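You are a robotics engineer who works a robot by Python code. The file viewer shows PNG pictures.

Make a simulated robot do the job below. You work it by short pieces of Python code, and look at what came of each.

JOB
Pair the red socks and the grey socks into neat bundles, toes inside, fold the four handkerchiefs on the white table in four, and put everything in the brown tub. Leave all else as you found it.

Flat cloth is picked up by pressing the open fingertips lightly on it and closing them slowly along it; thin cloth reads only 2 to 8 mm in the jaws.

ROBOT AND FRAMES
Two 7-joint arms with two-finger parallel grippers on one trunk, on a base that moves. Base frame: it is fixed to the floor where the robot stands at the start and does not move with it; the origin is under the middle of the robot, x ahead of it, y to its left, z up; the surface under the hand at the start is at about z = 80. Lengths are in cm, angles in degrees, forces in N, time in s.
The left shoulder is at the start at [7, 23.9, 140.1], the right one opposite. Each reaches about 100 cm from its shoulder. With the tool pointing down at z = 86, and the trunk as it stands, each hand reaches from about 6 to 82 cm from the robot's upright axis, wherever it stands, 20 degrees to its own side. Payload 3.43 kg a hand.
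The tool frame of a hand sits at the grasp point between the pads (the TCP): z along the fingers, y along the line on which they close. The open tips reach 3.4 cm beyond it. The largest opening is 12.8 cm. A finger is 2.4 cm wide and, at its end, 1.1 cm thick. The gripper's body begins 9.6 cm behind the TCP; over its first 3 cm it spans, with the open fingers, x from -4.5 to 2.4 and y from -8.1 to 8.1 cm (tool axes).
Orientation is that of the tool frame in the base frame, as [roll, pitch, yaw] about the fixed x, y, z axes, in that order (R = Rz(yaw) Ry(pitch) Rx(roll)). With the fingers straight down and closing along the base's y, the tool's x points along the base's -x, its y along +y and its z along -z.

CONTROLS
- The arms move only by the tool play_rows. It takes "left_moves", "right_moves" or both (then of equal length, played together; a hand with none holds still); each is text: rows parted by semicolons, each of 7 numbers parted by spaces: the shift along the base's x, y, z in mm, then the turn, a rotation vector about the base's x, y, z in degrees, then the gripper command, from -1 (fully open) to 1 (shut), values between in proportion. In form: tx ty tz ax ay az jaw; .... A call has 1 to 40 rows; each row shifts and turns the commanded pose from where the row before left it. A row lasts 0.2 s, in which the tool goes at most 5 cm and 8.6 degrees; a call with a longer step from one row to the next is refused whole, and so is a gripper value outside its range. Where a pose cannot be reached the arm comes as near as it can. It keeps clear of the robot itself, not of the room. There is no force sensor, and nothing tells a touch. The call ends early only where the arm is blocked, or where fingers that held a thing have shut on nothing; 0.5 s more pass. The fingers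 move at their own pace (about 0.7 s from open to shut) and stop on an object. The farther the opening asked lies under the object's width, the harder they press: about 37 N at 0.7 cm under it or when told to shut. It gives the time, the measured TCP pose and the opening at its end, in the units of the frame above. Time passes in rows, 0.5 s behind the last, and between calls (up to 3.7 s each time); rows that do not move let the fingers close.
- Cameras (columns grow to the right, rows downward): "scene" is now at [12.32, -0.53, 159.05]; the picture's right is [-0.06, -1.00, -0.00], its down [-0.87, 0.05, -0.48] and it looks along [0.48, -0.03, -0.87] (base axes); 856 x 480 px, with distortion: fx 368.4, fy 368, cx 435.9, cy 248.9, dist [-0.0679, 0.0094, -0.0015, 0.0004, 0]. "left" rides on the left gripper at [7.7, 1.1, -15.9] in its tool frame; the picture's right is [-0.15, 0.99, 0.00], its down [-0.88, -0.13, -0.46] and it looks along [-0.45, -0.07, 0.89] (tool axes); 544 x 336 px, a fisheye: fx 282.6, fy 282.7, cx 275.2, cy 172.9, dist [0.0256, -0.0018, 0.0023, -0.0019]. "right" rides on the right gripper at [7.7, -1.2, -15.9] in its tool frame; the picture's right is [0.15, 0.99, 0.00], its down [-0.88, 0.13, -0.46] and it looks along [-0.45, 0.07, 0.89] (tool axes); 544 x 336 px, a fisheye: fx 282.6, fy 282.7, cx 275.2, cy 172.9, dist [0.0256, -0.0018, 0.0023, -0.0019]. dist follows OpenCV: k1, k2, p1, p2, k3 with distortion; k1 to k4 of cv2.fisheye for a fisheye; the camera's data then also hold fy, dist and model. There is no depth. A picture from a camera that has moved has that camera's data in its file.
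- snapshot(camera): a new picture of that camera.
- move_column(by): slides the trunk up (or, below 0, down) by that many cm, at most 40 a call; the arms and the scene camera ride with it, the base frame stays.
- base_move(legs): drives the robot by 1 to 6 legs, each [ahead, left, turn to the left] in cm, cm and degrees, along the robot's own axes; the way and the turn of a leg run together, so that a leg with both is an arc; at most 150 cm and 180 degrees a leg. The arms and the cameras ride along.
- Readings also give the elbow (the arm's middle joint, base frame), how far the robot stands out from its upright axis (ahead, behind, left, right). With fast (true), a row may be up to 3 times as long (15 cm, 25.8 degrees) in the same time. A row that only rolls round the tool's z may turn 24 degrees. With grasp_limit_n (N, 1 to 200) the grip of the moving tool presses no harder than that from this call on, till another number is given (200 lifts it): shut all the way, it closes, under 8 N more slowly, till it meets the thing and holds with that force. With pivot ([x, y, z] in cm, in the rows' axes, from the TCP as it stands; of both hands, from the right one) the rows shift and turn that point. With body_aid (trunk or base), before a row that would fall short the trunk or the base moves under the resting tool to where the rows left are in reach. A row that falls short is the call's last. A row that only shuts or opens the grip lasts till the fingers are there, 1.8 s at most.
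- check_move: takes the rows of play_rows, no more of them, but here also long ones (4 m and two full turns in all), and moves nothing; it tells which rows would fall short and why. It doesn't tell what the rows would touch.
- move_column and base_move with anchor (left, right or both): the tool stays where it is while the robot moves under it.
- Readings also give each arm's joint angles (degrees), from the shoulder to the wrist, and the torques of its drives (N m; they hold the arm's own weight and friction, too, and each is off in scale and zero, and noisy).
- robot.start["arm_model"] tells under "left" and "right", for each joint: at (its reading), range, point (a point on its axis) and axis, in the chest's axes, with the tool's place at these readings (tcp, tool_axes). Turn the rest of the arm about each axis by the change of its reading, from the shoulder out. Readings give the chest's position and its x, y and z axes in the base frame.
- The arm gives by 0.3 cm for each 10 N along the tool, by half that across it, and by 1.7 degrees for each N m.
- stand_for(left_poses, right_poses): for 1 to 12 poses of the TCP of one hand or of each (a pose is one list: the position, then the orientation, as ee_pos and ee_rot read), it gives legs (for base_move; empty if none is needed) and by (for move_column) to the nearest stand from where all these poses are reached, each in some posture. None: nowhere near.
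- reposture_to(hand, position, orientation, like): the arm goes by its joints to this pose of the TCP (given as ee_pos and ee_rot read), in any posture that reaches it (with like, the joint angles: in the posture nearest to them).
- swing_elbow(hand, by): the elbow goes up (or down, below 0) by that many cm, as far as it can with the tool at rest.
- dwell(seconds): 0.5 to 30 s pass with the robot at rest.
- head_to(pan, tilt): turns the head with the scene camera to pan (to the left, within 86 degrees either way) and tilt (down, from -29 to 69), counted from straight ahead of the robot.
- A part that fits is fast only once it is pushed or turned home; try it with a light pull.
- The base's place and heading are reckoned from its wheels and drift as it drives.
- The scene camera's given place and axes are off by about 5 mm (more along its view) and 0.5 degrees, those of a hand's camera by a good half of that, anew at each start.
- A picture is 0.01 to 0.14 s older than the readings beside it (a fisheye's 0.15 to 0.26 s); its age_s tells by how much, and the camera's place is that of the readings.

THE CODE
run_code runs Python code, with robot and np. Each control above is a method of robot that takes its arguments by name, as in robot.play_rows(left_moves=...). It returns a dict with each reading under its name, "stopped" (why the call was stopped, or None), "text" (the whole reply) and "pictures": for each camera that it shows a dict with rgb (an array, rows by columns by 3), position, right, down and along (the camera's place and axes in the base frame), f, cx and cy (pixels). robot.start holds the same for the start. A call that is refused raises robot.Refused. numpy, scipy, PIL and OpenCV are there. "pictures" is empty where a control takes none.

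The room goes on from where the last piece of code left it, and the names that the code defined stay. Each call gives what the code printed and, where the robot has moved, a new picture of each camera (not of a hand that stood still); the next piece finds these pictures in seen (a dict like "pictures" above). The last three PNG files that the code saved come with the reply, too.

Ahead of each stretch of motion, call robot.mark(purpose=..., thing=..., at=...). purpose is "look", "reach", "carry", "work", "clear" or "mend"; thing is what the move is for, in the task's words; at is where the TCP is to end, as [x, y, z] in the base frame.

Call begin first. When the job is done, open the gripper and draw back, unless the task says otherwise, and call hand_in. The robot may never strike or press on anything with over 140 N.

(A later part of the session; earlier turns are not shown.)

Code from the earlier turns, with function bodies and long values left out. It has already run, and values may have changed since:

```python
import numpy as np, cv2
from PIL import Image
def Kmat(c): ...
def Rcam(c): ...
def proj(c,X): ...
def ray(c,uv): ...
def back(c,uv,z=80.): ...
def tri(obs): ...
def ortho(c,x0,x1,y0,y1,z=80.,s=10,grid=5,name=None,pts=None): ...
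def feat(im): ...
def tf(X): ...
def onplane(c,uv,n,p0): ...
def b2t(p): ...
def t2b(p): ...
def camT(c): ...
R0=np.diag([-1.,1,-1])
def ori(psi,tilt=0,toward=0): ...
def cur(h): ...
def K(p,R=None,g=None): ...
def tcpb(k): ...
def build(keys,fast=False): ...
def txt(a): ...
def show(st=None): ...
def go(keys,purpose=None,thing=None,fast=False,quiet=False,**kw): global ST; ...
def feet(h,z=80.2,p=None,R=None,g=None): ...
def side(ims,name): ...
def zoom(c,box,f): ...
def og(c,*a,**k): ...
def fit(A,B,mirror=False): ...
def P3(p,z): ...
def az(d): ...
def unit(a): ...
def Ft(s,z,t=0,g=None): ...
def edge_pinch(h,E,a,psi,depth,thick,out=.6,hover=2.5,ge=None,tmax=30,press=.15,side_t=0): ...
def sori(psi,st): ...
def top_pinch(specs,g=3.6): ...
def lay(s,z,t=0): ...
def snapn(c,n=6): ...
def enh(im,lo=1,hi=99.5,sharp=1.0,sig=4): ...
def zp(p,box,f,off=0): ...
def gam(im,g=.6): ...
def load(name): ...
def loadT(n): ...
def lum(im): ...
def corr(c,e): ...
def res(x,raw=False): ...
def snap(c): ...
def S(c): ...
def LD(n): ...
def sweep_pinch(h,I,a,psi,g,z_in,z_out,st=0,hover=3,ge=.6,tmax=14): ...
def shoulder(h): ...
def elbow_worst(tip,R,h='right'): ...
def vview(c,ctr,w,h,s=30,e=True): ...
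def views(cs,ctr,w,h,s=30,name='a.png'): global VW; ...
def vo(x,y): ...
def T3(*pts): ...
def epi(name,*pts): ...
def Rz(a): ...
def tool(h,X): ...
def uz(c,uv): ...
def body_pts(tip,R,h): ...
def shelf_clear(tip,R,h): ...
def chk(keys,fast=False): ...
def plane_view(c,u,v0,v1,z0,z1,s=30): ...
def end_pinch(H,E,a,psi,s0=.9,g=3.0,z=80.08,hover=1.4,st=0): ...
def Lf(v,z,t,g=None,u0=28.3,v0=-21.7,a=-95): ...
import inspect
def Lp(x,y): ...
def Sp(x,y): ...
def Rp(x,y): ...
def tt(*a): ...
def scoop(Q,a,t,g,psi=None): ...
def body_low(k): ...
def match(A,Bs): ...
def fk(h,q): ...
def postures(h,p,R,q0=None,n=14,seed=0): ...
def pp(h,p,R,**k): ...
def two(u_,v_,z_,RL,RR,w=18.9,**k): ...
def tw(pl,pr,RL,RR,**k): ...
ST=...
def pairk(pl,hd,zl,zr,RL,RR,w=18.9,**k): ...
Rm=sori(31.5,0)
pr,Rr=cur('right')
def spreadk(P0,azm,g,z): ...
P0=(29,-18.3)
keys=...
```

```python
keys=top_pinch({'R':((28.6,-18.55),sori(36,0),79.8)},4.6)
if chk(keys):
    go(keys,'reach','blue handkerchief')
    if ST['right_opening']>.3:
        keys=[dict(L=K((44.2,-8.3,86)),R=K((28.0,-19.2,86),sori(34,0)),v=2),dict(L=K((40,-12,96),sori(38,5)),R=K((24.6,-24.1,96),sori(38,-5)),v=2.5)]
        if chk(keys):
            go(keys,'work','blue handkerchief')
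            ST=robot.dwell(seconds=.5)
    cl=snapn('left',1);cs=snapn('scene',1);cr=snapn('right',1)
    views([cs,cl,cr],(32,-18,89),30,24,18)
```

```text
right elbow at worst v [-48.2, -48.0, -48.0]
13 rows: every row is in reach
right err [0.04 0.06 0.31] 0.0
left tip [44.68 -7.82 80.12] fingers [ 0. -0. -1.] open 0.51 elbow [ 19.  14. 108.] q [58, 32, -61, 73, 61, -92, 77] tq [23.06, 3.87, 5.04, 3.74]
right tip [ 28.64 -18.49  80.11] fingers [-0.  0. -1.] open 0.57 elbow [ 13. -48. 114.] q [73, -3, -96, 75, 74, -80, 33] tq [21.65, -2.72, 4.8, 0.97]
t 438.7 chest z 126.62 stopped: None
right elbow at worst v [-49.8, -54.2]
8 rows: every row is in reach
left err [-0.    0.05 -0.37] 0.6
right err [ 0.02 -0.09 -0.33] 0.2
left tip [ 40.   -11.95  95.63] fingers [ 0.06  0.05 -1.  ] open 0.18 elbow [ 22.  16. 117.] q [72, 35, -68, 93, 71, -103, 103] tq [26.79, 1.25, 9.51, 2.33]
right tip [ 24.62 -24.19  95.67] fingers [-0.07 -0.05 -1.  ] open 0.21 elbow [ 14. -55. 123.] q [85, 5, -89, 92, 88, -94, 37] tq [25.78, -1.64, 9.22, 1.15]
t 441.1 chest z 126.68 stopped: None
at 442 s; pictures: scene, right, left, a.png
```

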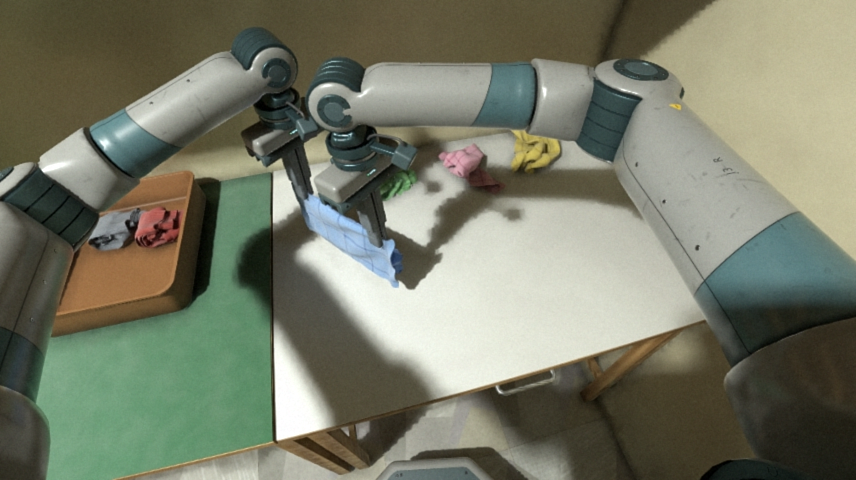

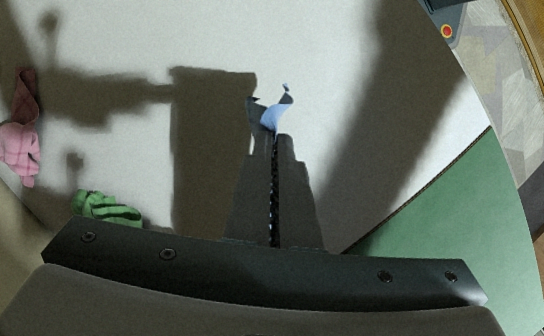

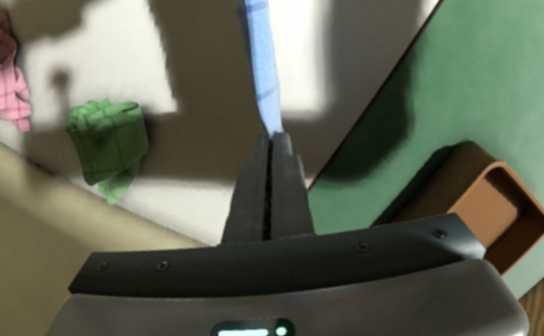

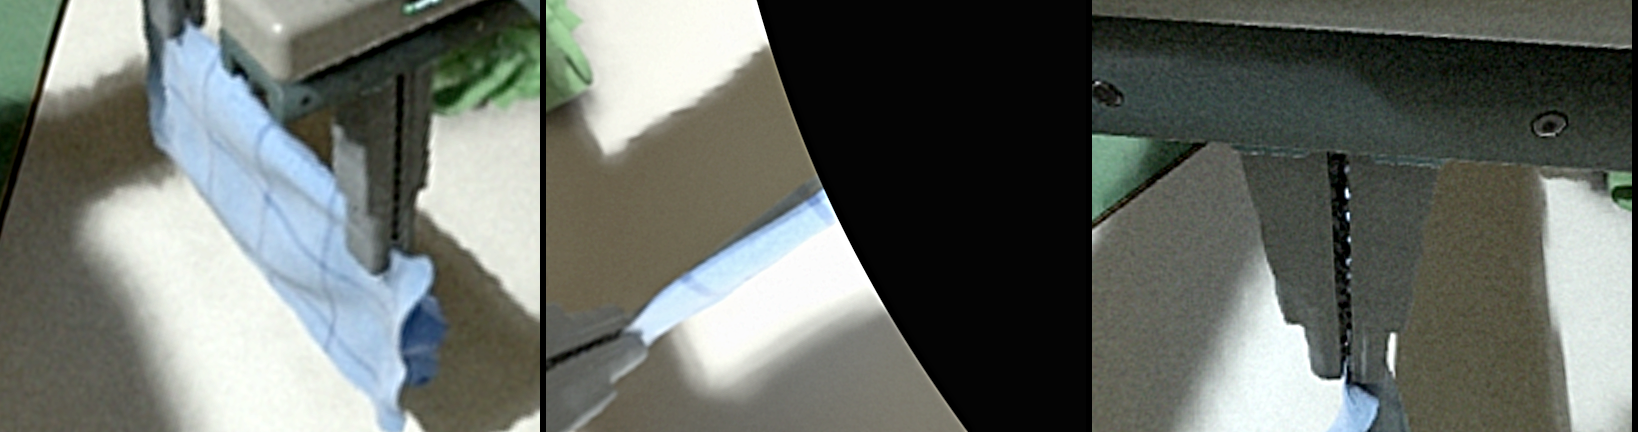

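```python
def laypair(C,axm,w,hd,prof,Rfun):
    "fold line along azimuth axm (left hand at +), drawn toward hd; prof: (s,z,tilt,gap,speed)"
    ks=[]
    for s,z,t,g,sp in prof:
        c=np.array(C)+unit(hd)*s
        ks.append(dict(L=K(P3(c+unit(axm)*w/2,z),Rfun('L',t),g),R=K(P3(c-unit(axm)*w/2,z),Rfun('R',t),g),**sp))
    return ks
def Rf(H,t): return ori(0,t,128)@R0.T@sori(38,5 if H=='L' else -5)
w=np.linalg.norm((cur('left')[0]-cur('right')[0])[:2]);print(w)
keys=laypair((22.5,-17.5),38,w,-52,[(0,95.3,0,None,dict(v=2.2)),(2.5,92.2,2,None,dict(v=1.8)),(6.5,90,6,None,dict(v=2)),(11.5,85.8,11,None,dict(v=2.2)),(15.5,82.6,15,None,dict(v=2)),(17.5,81.8,16,None,dict(v=1.5)),
     (19,81.8,16,2.4,dict(n=3)),(20,86,10,3,dict(v=3))],Rf)
if chk(keys):
    go(keys[:6],'work','blue handkerchief',quiet=True)
    go(keys[6:],'clear','blue handkerchief')
    cl=snapn('left',2);cs=snapn('scene',2);cr=snapn('right',2)
    side([og(cs,8,50,-48,-8,s=13),og(cl,8,50,-48,-8,s=13),og(cr,8,50,-48,-8,s=13)],'a.png')
```

```text
19.648318265039187
right elbow at worst v [-55.8, -58.1, -61.4, -64.1, -65.1, -65.2, -65.4, -66.1]
24 rows: every row is in reach
left err [ 0.01 -0.02 -0.01] 0.1
right err [ 0.05  0.03 -0.04] 0.3
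left tip [ 42.56 -27.24  85.99] fingers [-0.04  0.19 -0.98] open 2.99 elbow [ 23.  -5. 116.] q [76, 7, -84, 56, 72, -96, 97] tq [31.06, -1.26, 7.29, 1.98]
right tip [ 27.12 -39.28  85.96] fingers [-0.18  0.09 -0.98] open 2.99 elbow [  9. -66. 117.] q [77, 22, -90, 86, 89, -86, 14] tq [27.26, -1.89, 8.5, 1.15]
t 448.5 chest z 126.64 stopped: None
at 449 s; pictures: scene, right, left, a.png
```

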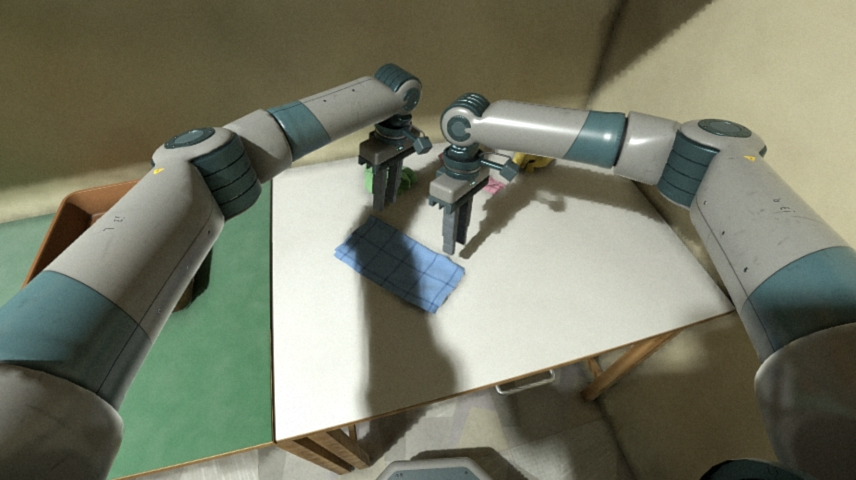

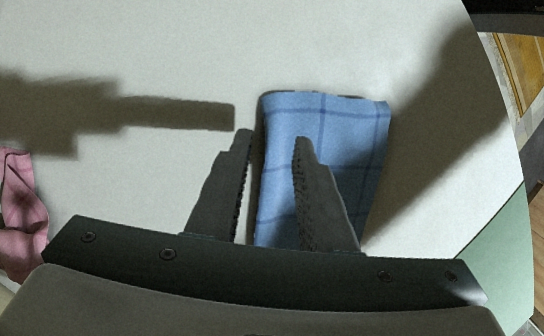

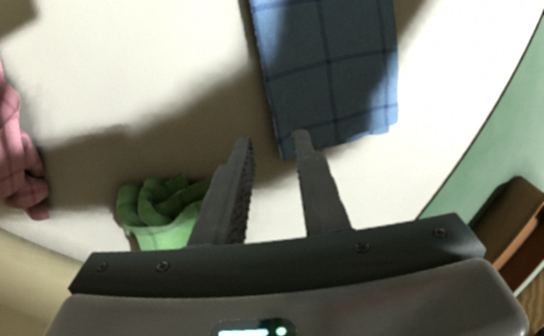

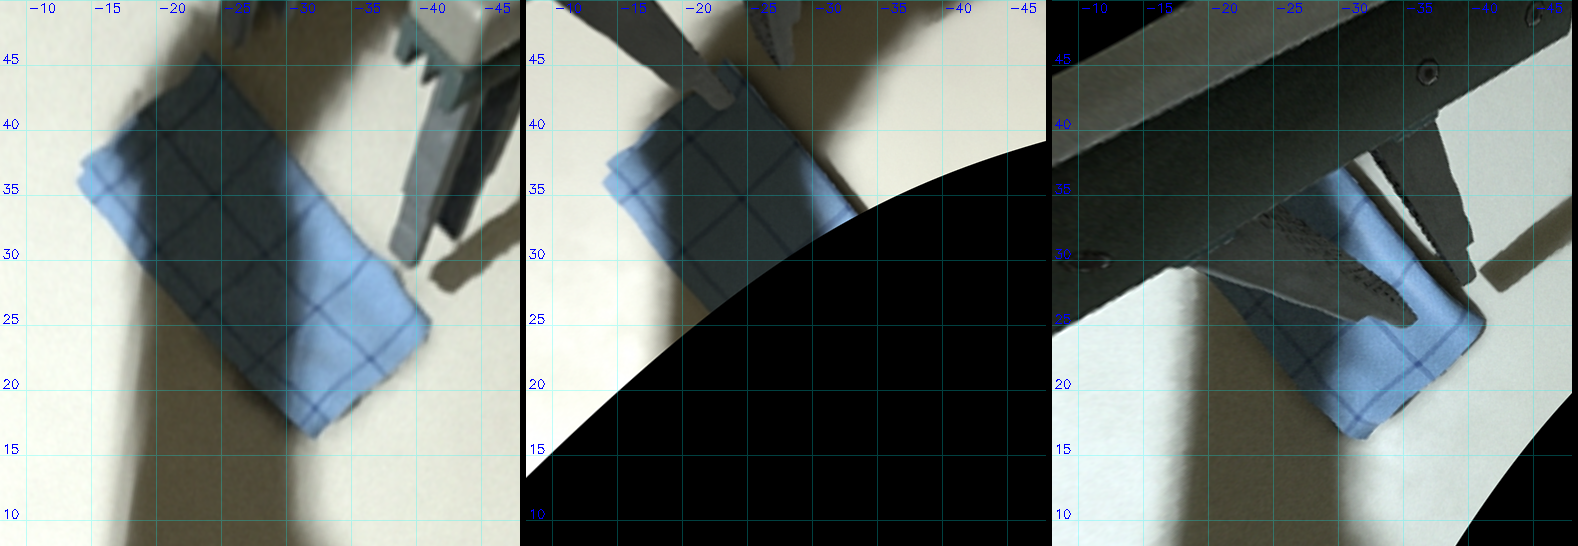

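```python
side([gam(og(cs,12,50,-45,-10,z=80.5,s=22,pts=[(30.6,-27.9)]),.65)],'a.png')
import glob
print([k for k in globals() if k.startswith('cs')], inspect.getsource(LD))
import os
fs=sorted(glob.glob('**/*scene*',recursive=True));print(fs[-12:])
```

```text
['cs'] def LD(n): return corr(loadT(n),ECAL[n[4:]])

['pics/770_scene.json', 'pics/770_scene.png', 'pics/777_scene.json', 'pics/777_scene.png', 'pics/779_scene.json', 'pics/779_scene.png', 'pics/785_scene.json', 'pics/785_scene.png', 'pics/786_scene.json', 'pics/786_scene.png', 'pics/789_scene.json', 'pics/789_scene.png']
at 449 s; pictures: a.png
```

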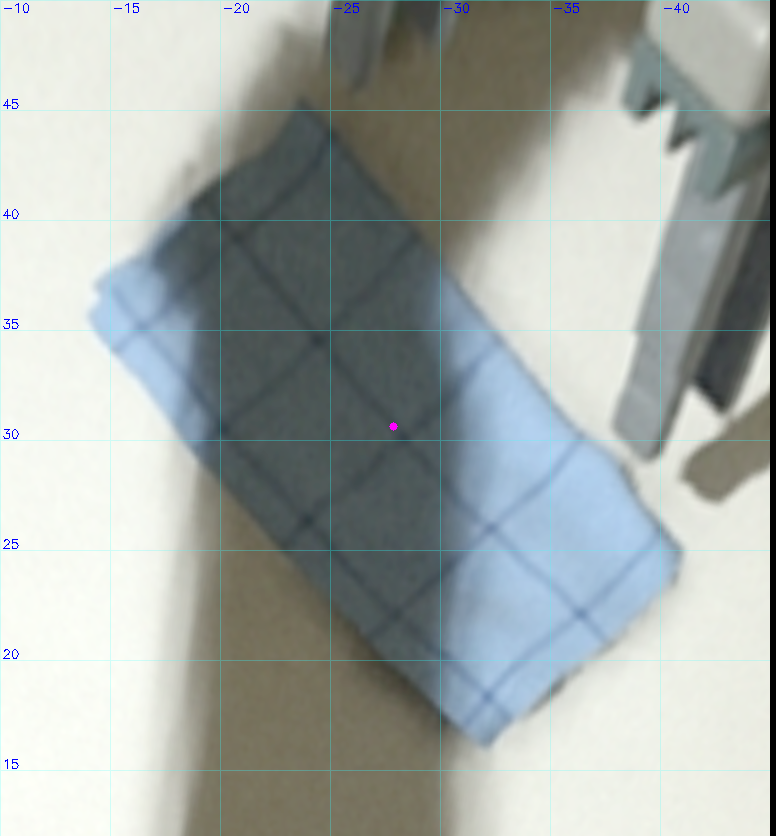

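```python
import json
L_=[]
for f in sorted(glob.glob('pics/*_scene.png'))[-40:]:
    L_.append(f)
ims=[np.array(Image.open(f).convert('RGB').crop((0,150,230,350)).resize((160,139))) for f in L_]
rows=[np.hstack(ims[i:i+10]) for i in range(0,40,10)]
Image.fromarray(np.vstack(rows)).save('a.png');print([f[5:8] for f in L_])
```

```text
['669', '671', '673', '677', '680', '681', '685', '690', '691', '694', '699', '701', '704', '705', '712', '713', '716', '720', '721', '724', '729', '730', '733', '739', '740', '743', '750', '758', '759', '760', '761', '767', '768', '769', '770', '777', '779', '785', '786', '789']
at 449 s; pictures: a.png
```

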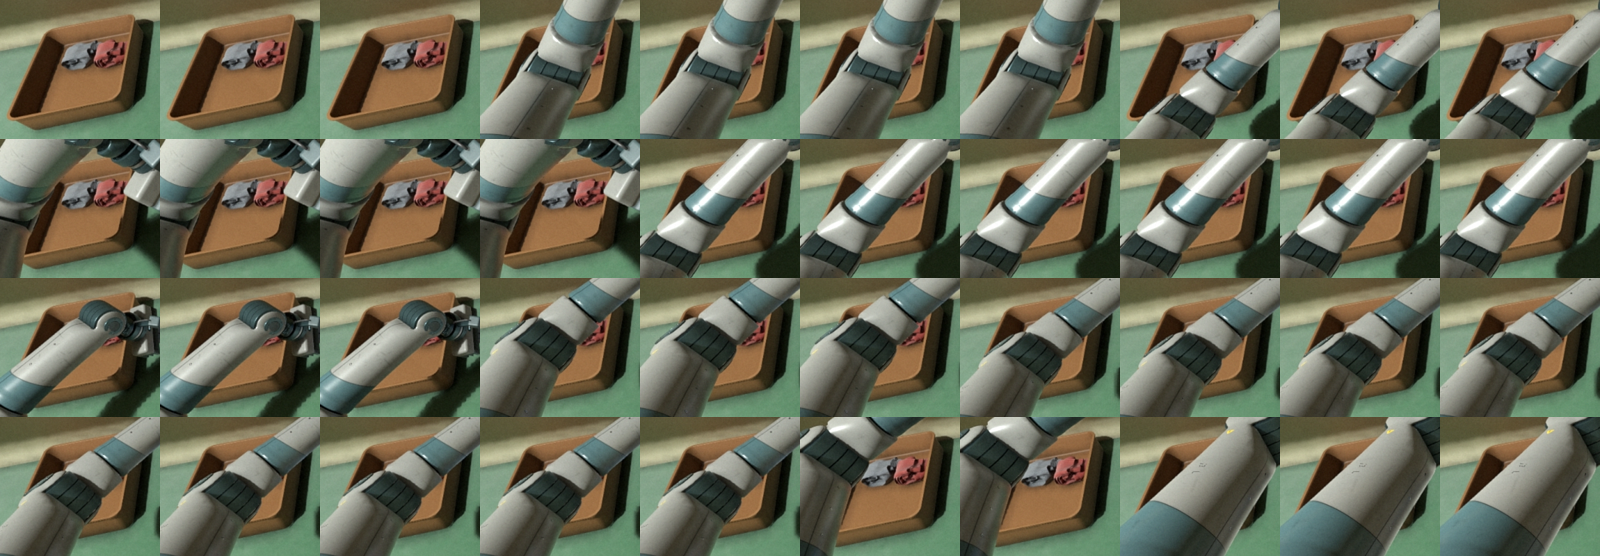

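```python
ct=LD('671_scene')
side([gam(og(ct,24,72,10,56,z=88,s=16),.8),gam(og(ct,24,72,10,56,z=80.5,s=16),.8)],'a.png')
```

```text
at 449 s; pictures: a.png
```

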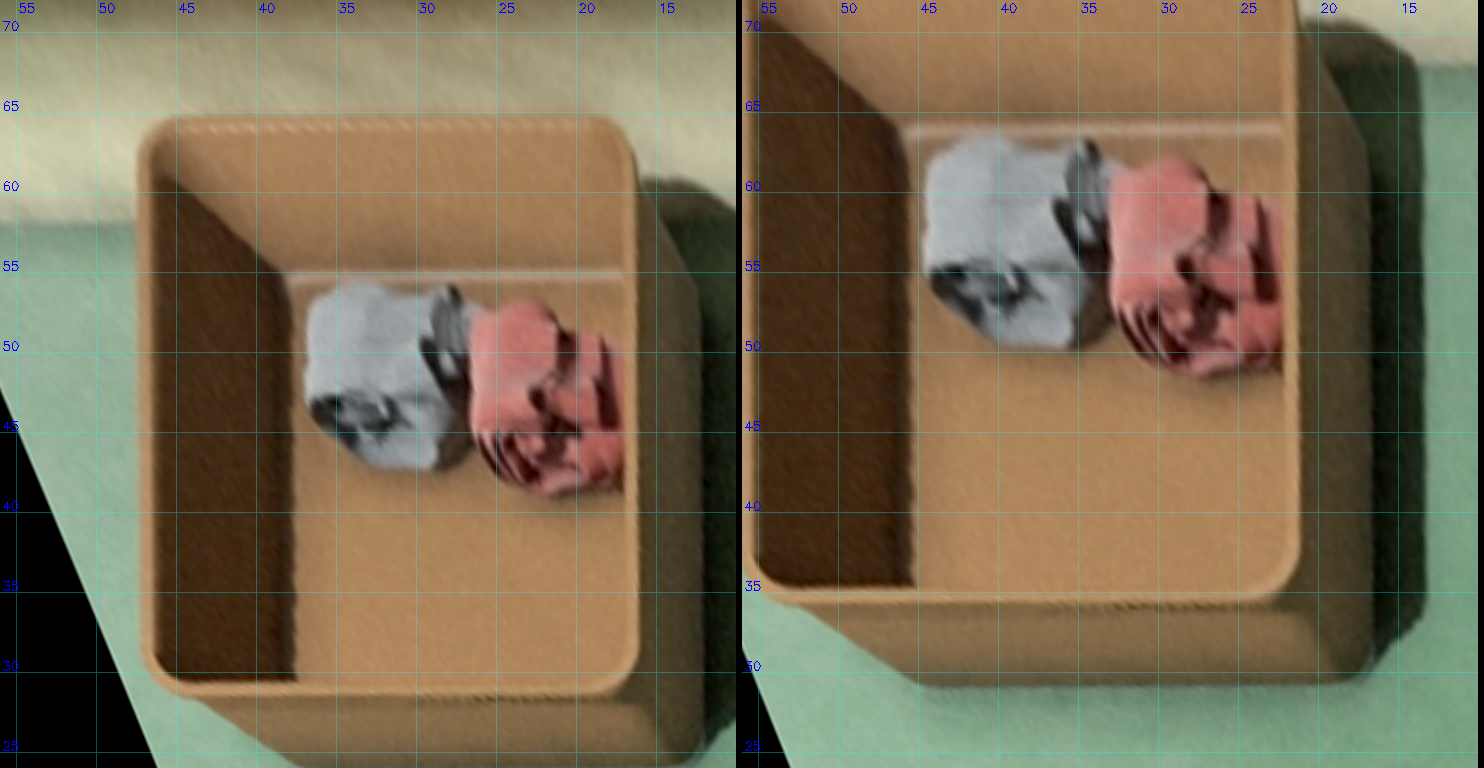

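```python
Rm=sori(-46.5,0);C=(30.1,-27.8)
keys=[dict(L=K((37,-27,88),sori(-5,3),5),R=K((31,-48,90),ori(35,12,20),4),v=3.5),dict(L=K(P3(C,84.5),Rm,6.4),R=K((39,-57,90),ori(20,22,0),4),v=3.5)]+top_pinch({'L':(C,Rm,79.95)},6.4)
if chk(keys):
    go(keys,'reach','blue handkerchief',who='left')
    cl=snapn('left',2);cs=snapn('scene',2)
    side([gam(zoom(cl,(100,0,440,240),2.6),.7),gam(zoom(cs,(320,190,480,330),4.5),.8)],'b.png')
```

```text
right elbow at worst v [-74.9, -76.4]
28 rows: every row is in reach
left err [-0.14 -0.03  0.19] 0.5
right err [-0.04 -0.03  0.01] 0.2
left tip [ 29.96 -27.83  80.14] fingers [-0.01  0.   -1.  ] open 0.23 elbow [ 23.   5. 112.] q [70, 20, -90, 90, 71, -83, 36] tq [25.46, 1.01, 6.73, 1.64]
right tip [ 38.96 -57.03  90.01] fingers [ 0.38  0.   -0.93] open 4.0 elbow [  1. -77. 119.] q [77, 39, -88, 92, 64, -68, 25] tq [25.78, 1.21, 9.45, 1.38]
t 456.8 chest z 126.68 stopped: None
at 457 s; pictures: scene, right, left, b.png
```

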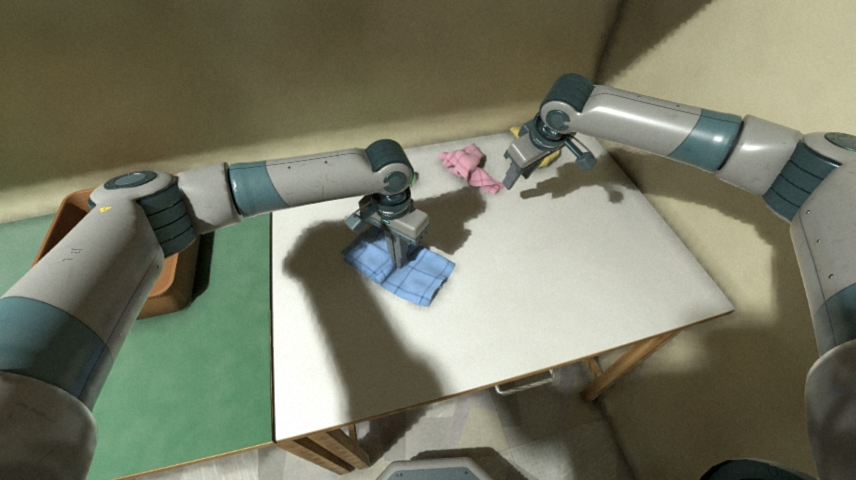

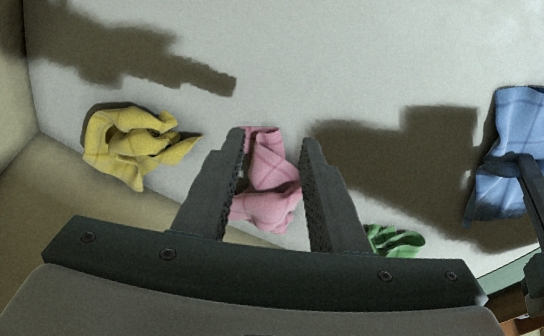

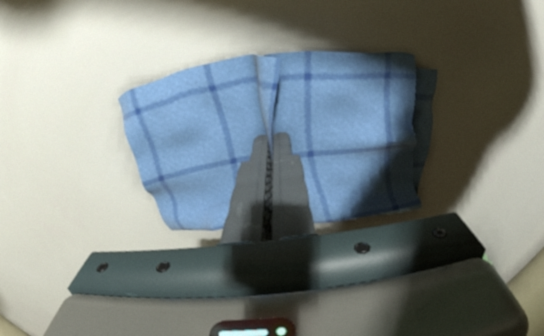

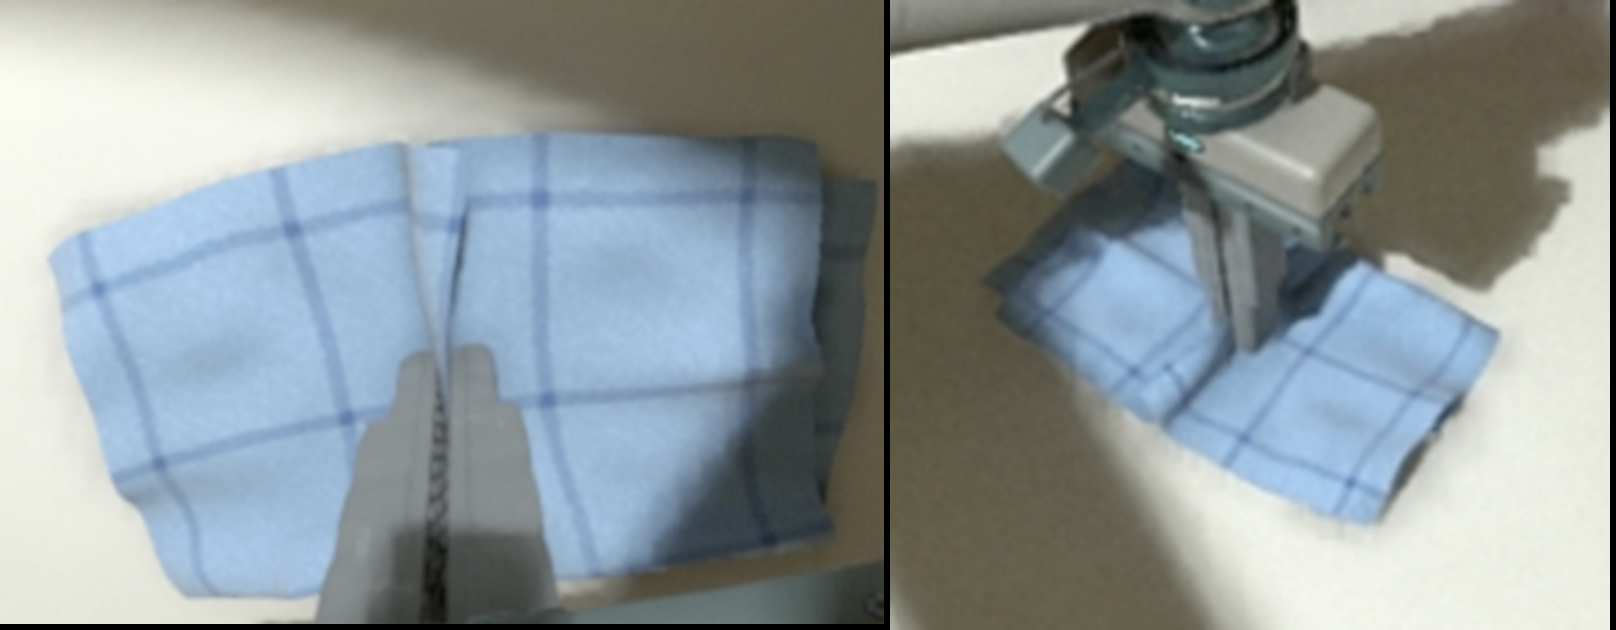

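```python
cl=snapn('left',6);cs=snapn('scene',8);cr=snapn('right',6)
side([enh(zoom(cs,(355,250,415,305),12)),enh(zoom(cl,(235,40,305,150),6))],'a.png')
side([gam(zoom(cr,(450,70,544,240),5),.7),gam(og(cl,14,46,-42,-11,z=80.5,s=26),.7)],'b.png')
```

```text
at 457 s; pictures: a.png, b.png
```

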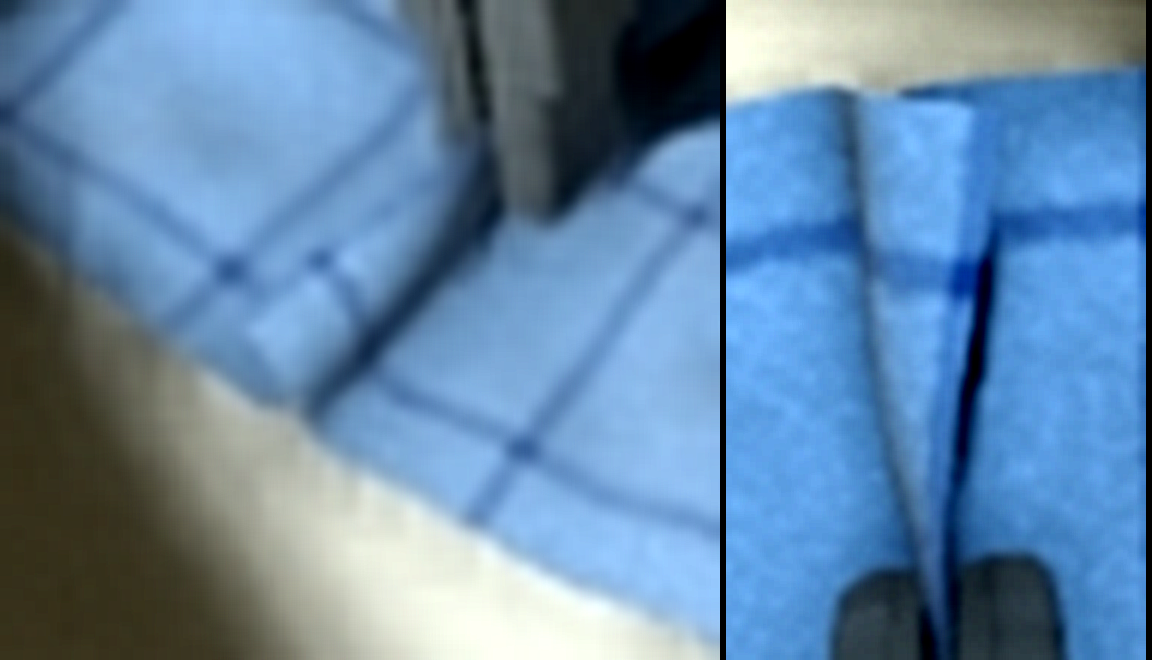

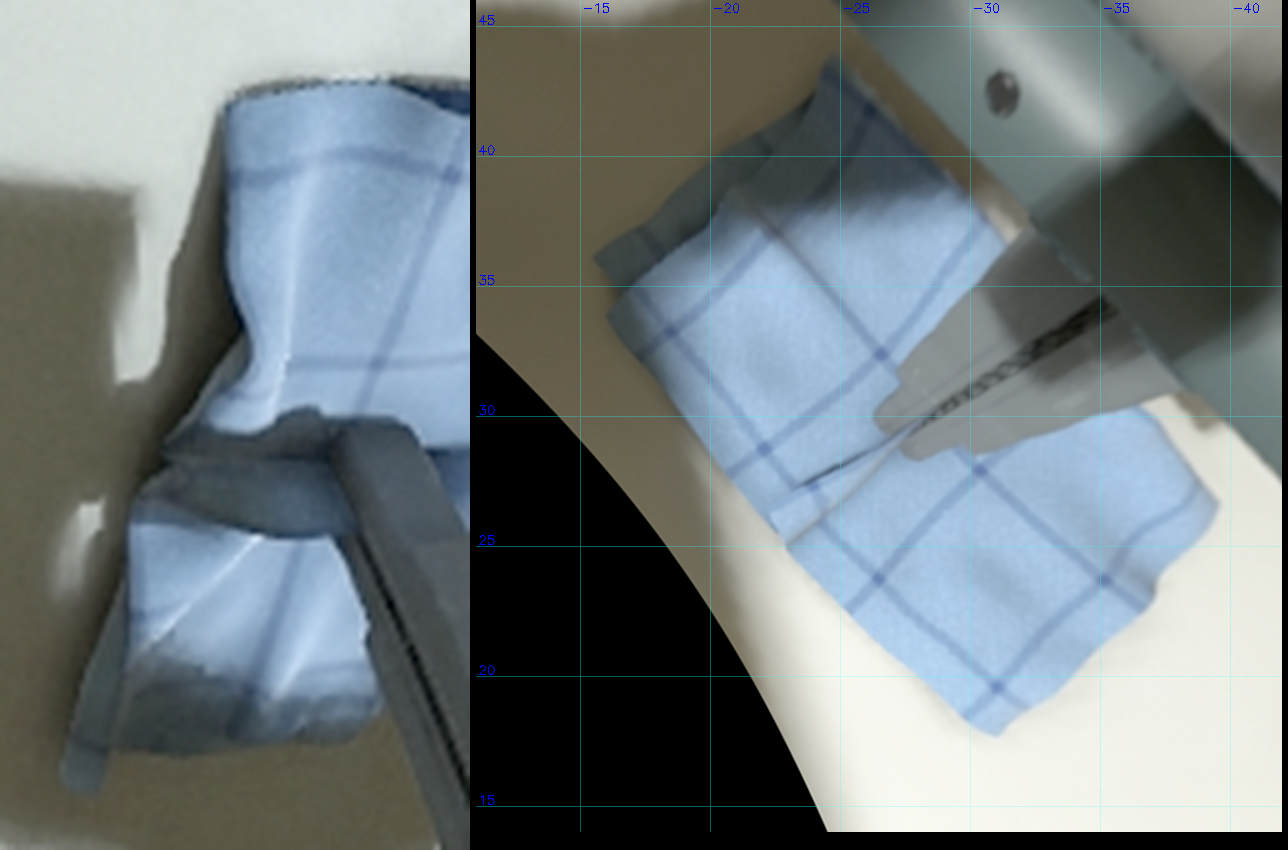

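```python
keys=[dict(L=K((30,-27.8,86)),v=1.5),dict(L=K((31,-25,96),sori(-30,0)),v=2.5)]
if chk(keys):
    go(keys,'work','blue handkerchief')
    ST=robot.dwell(seconds=.5)
    cl=snapn('left',1);cs=snapn('scene',1);cr=snapn('right',1)
    views([cs,cl,cr],(31,-25,89),24,24,22)
```

```text
9 rows: every row is in reach
left err [ 0.04  0.07 -0.13] 0.2
left tip [ 31.04 -24.93  95.87] fingers [-0.  0. -1.] open 0.23 elbow [ 24.   8. 120.] q [80, 25, -82, 99, 82, -95, 55] tq [27.52, -0.48, 9.06, 0.46]
right tip [ 38.98 -57.02  89.99] fingers [ 0.38  0.   -0.93] open 4.0 elbow [  1. -77. 119.] q [77, 39, -88, 92, 64, -68, 25] tq [25.79, 0.25, 9.54, 1.24]
t 459.2 chest z 126.76 stopped: None
at 460 s; pictures: scene, left, a.png
```

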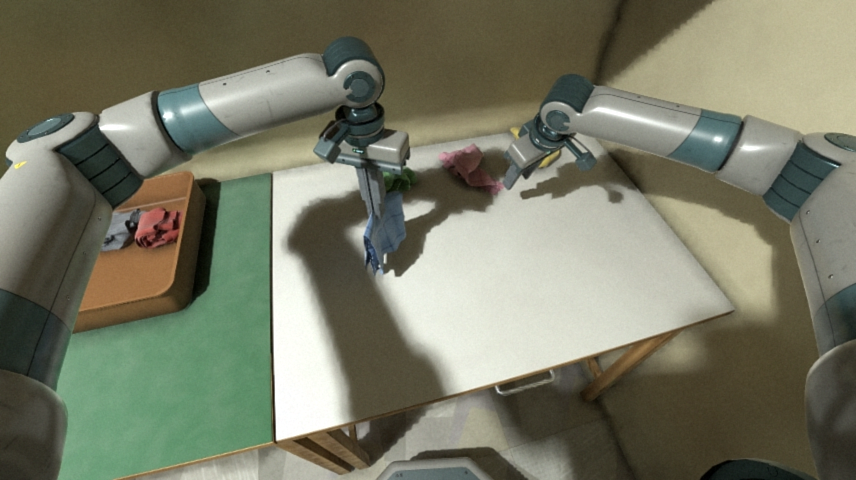

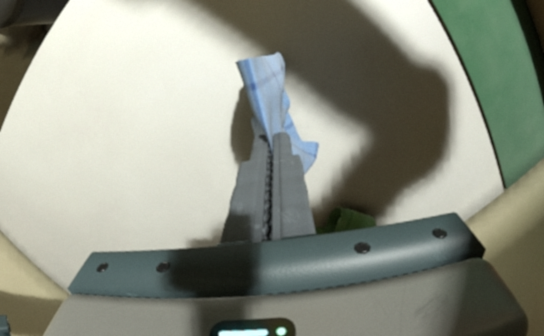

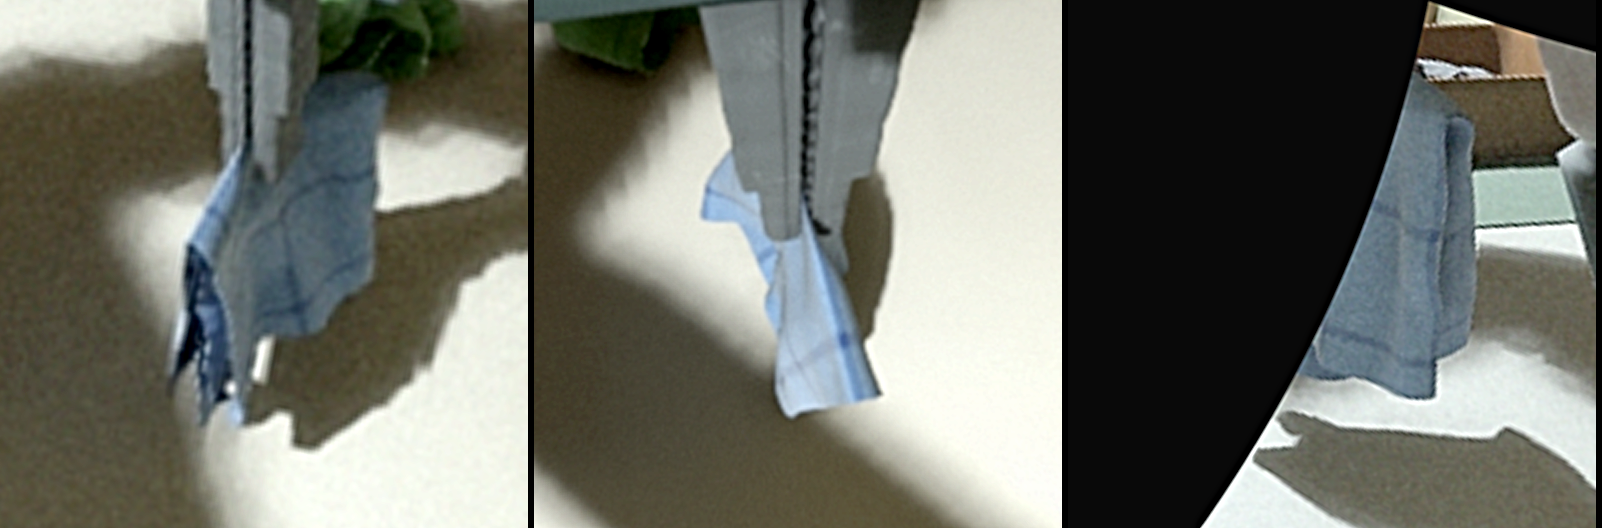

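```python
keys=[dict(L=K((35,-5,101),sori(-15,0)),v=4),dict(L=K((38.5,16,101.5),sori(-4,2)),v=3.5),dict(L=K((39,21.8,99),sori(0,2)),v=2),dict(L=K((39,21.8,93.5),sori(0,2)),v=2)]
if chk(keys):
    go(keys,'carry','blue handkerchief')
    ST=robot.dwell(seconds=.5)
    cl=snapn('left',1);cs=snapn('scene',1)
    views([cs,cl],(39,24,86),26,26,26)
```

```text
left shelf clearance 7.0
20 rows: every row is in reach
left err [ 0.01  0.08 -0.06] 0.4
left tip [39.01 21.88 93.44] fingers [ 0.04  0.01 -1.  ] open 0.23 elbow [  7.  36. 122.] q [74, 70, -78, 90, 83, -86, 31] tq [18.98, 5.31, 8.98, 0.18]
right tip [ 38.99 -56.9   90.06] fingers [ 0.38 -0.   -0.93] open 4.0 elbow [  1. -77. 119.] q [77, 39, -88, 92, 64, -68, 25] tq [25.72, -0.02, 9.55, 1.16]
t 465.2 chest z 126.58 stopped: None
at 466 s; pictures: scene, left, a.png
```

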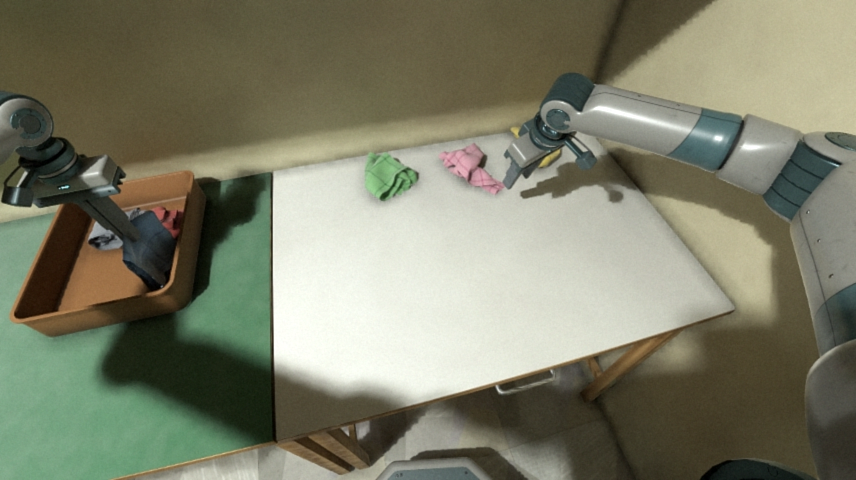

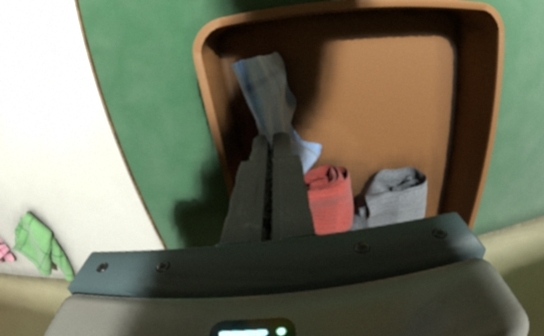

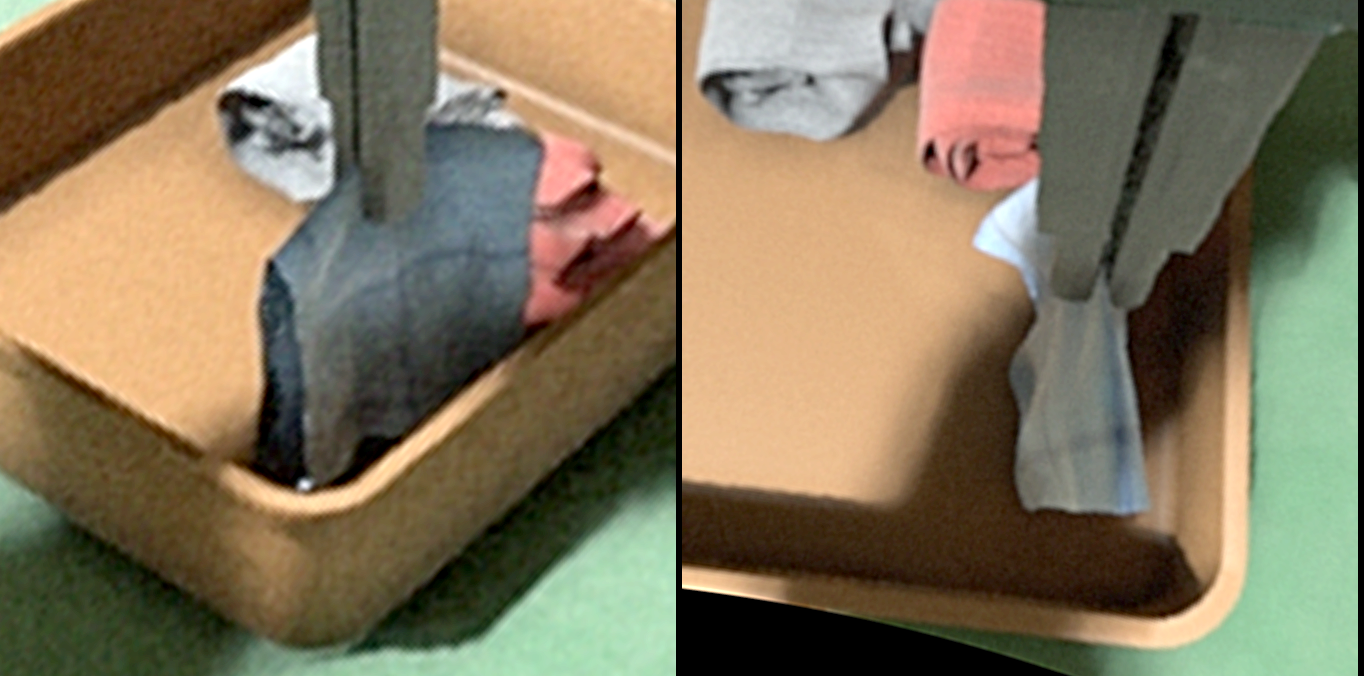

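```python
def Rt_(t,toward=-90,st=3,psi=0): return ori(0,t,toward)@R0.T@sori(psi,st)
keys=[dict(L=K((39,21,91.4),sori(0,2)),v=1.5),dict(L=K((39,24.5,89.6),Rt_(4)),v=1.6),dict(L=K((39,28.5,87.2),Rt_(11)),v=1.8),dict(L=K((39,31.8,84.3),Rt_(19)),v=1.8),dict(L=K((39,34,82.5),Rt_(25)),v=1.5)]
print(body_low(keys[-1]['L']))
if chk(keys):
    go(keys,'carry','blue handkerchief')
    cl=snapn('left',2);cs=snapn('scene',2)
    side([gam(zoom(cl,(120,10,420,230),3),.7),gam(zoom(cs,(20,190,220,330),3.5),.8)],'a.png')
```

```text
90.7288085249235
13 rows: every row is in reach
left err [-0.04 -0.06 -0.01] 0.3
left tip [38.96 33.94 82.49] fingers [ 0.06 -0.42 -0.9 ] open 0.23 elbow [  6.  36. 117.] q [57, 68, -72, 47, 116, -76, -18] tq [17.15, 13.97, 6.38, -0.72]
right tip [ 38.97 -56.9   90.07] fingers [ 0.38 -0.   -0.93] open 4.0 elbow [  1. -77. 119.] q [77, 39, -88, 92, 64, -68, 25] tq [25.89, 1.02, 9.33, 1.09]
t 468.9 chest z 126.69 stopped: None
at 469 s; pictures: scene, left, a.png
```

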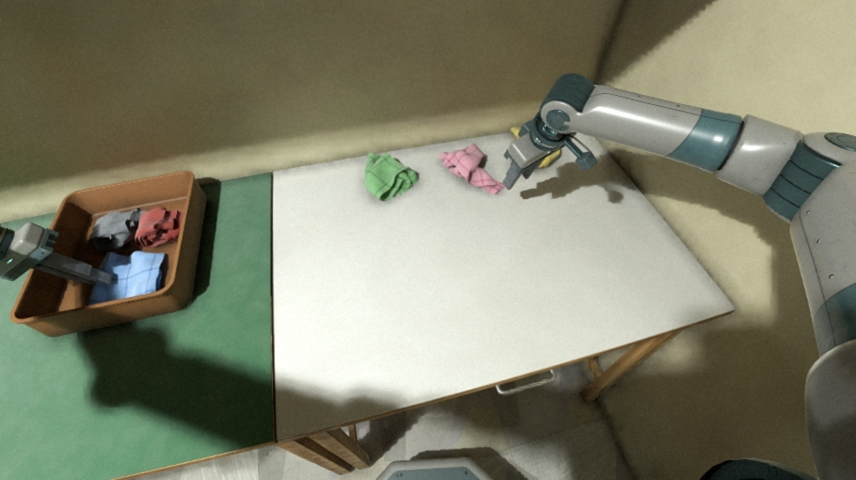

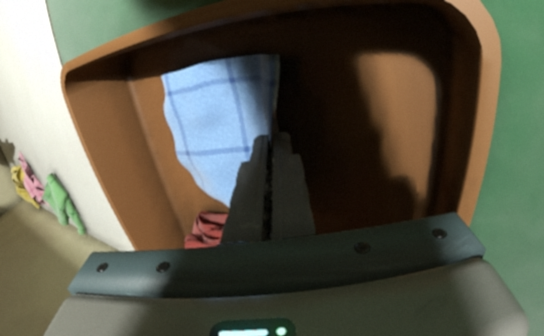

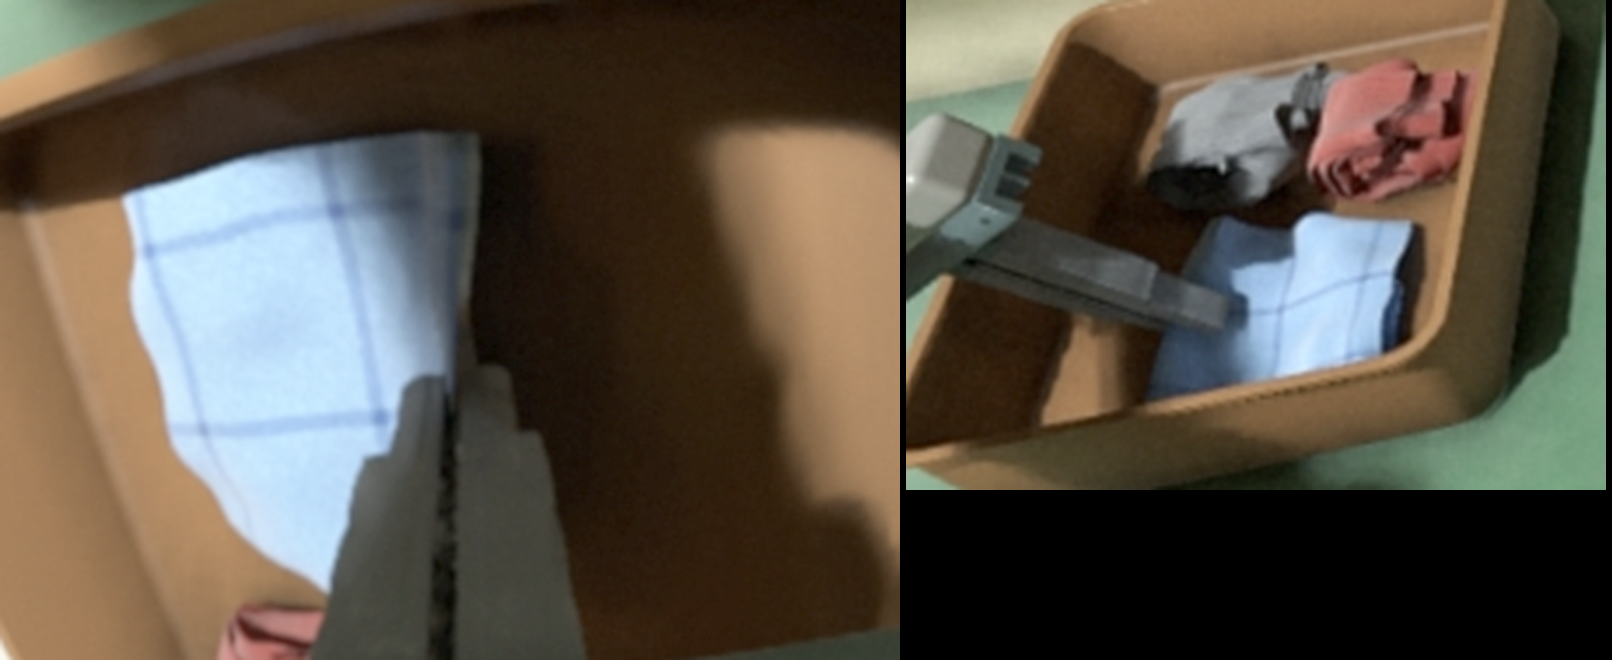

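```python
p,R=cur('left')
keys=[dict(L=K(p+[0,1.3,.5],None,2.6),n=3),dict(L=K(p+[0,3.5,1.6],Rt_(20),2.8),v=1.5),dict(L=K(p+[0,2.5,7],Rt_(8),4),v=3),dict(L=K((39,30,95),sori(0,2),5),v=3.5)]
if chk(keys):
    go(keys,'clear','blue handkerchief')
    cl=snapn('left',3);cs=snapn('scene',3)
    side([gam(og(cl,27,52,15,48,z=81,s=22),.7),gam(zoom(cs,(20,190,220,330),4),.8)],'a.png')
```

```text
10 rows: every row is in reach
left err [0.06 0.04 0.03] 0.4
left tip [39.06 30.04 95.03] fingers [ 0.03 -0.   -1.  ] open 5.04 elbow [  5.  38. 124.] q [76, 74, -78, 81, 86, -86, 19] tq [17.27, 5.31, 9.06, 0.23]
right tip [ 38.99 -56.86  90.08] fingers [ 0.38 -0.   -0.93] open 4.0 elbow [  1. -77. 119.] q [77, 39, -88, 92, 64, -68, 25] tq [25.88, 1.27, 9.76, 0.86]
t 471.7 chest z 126.6 stopped: None
at 472 s; pictures: scene, left, a.png
```

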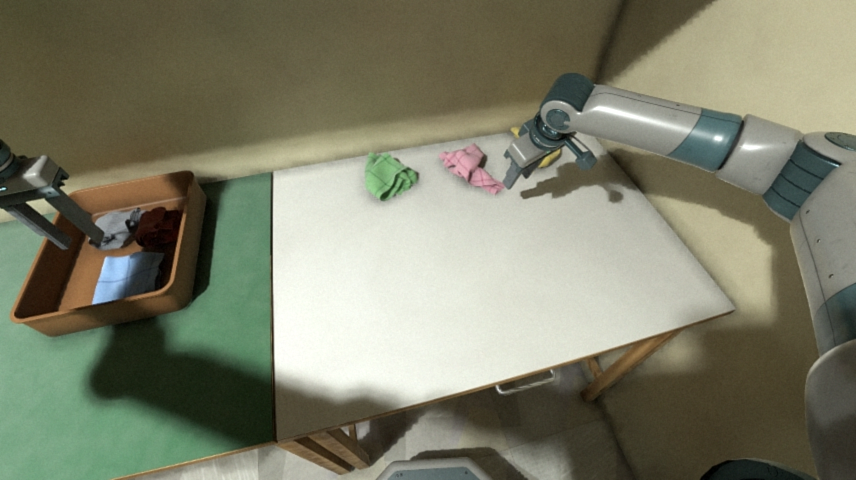

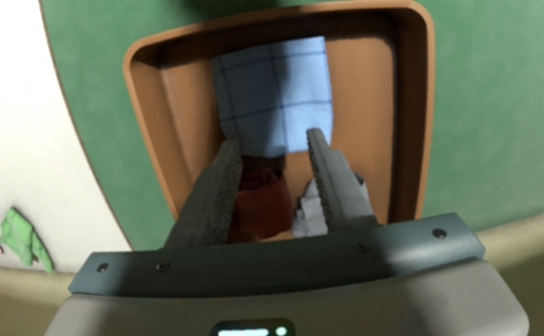

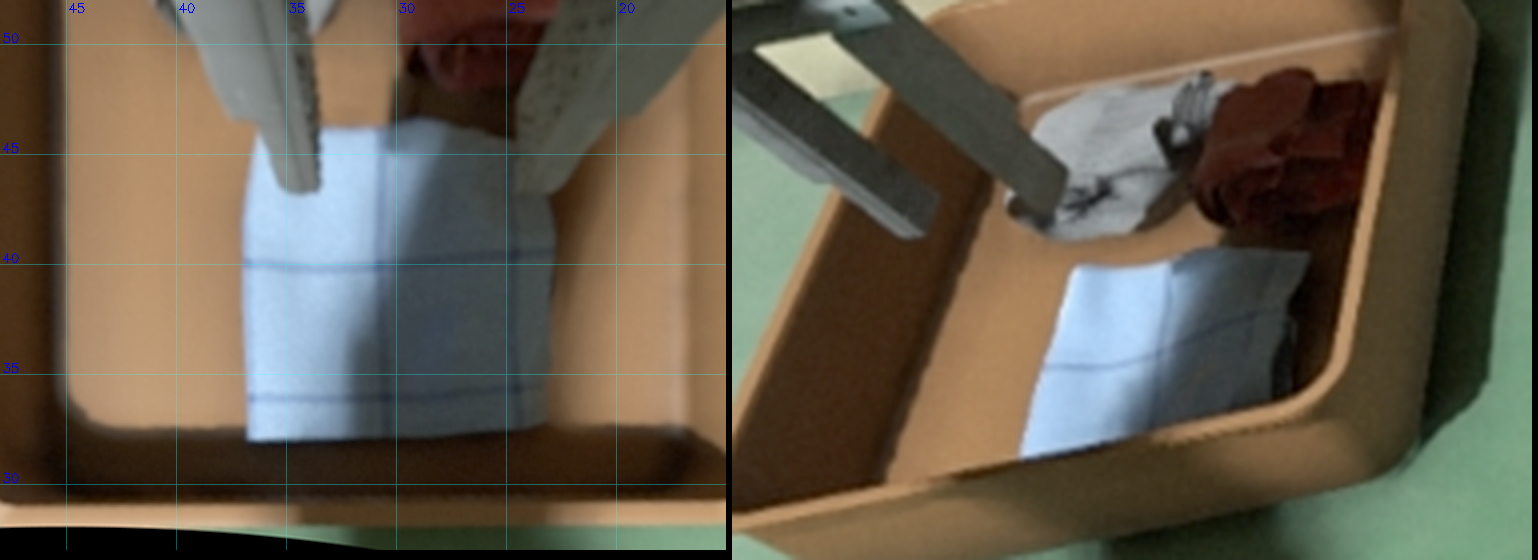

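```python
cs=snapn('scene',8);cr=snapn('right',8)
views([cs,cr],(50,-54,81),18,18,42)
side([enh(zoom(cr,(220,110,320,245),7)),enh(zoom(cs,(430,130,520,205),10))],'b.png')
```

```text
at 472 s; pictures: a.png, b.png
```

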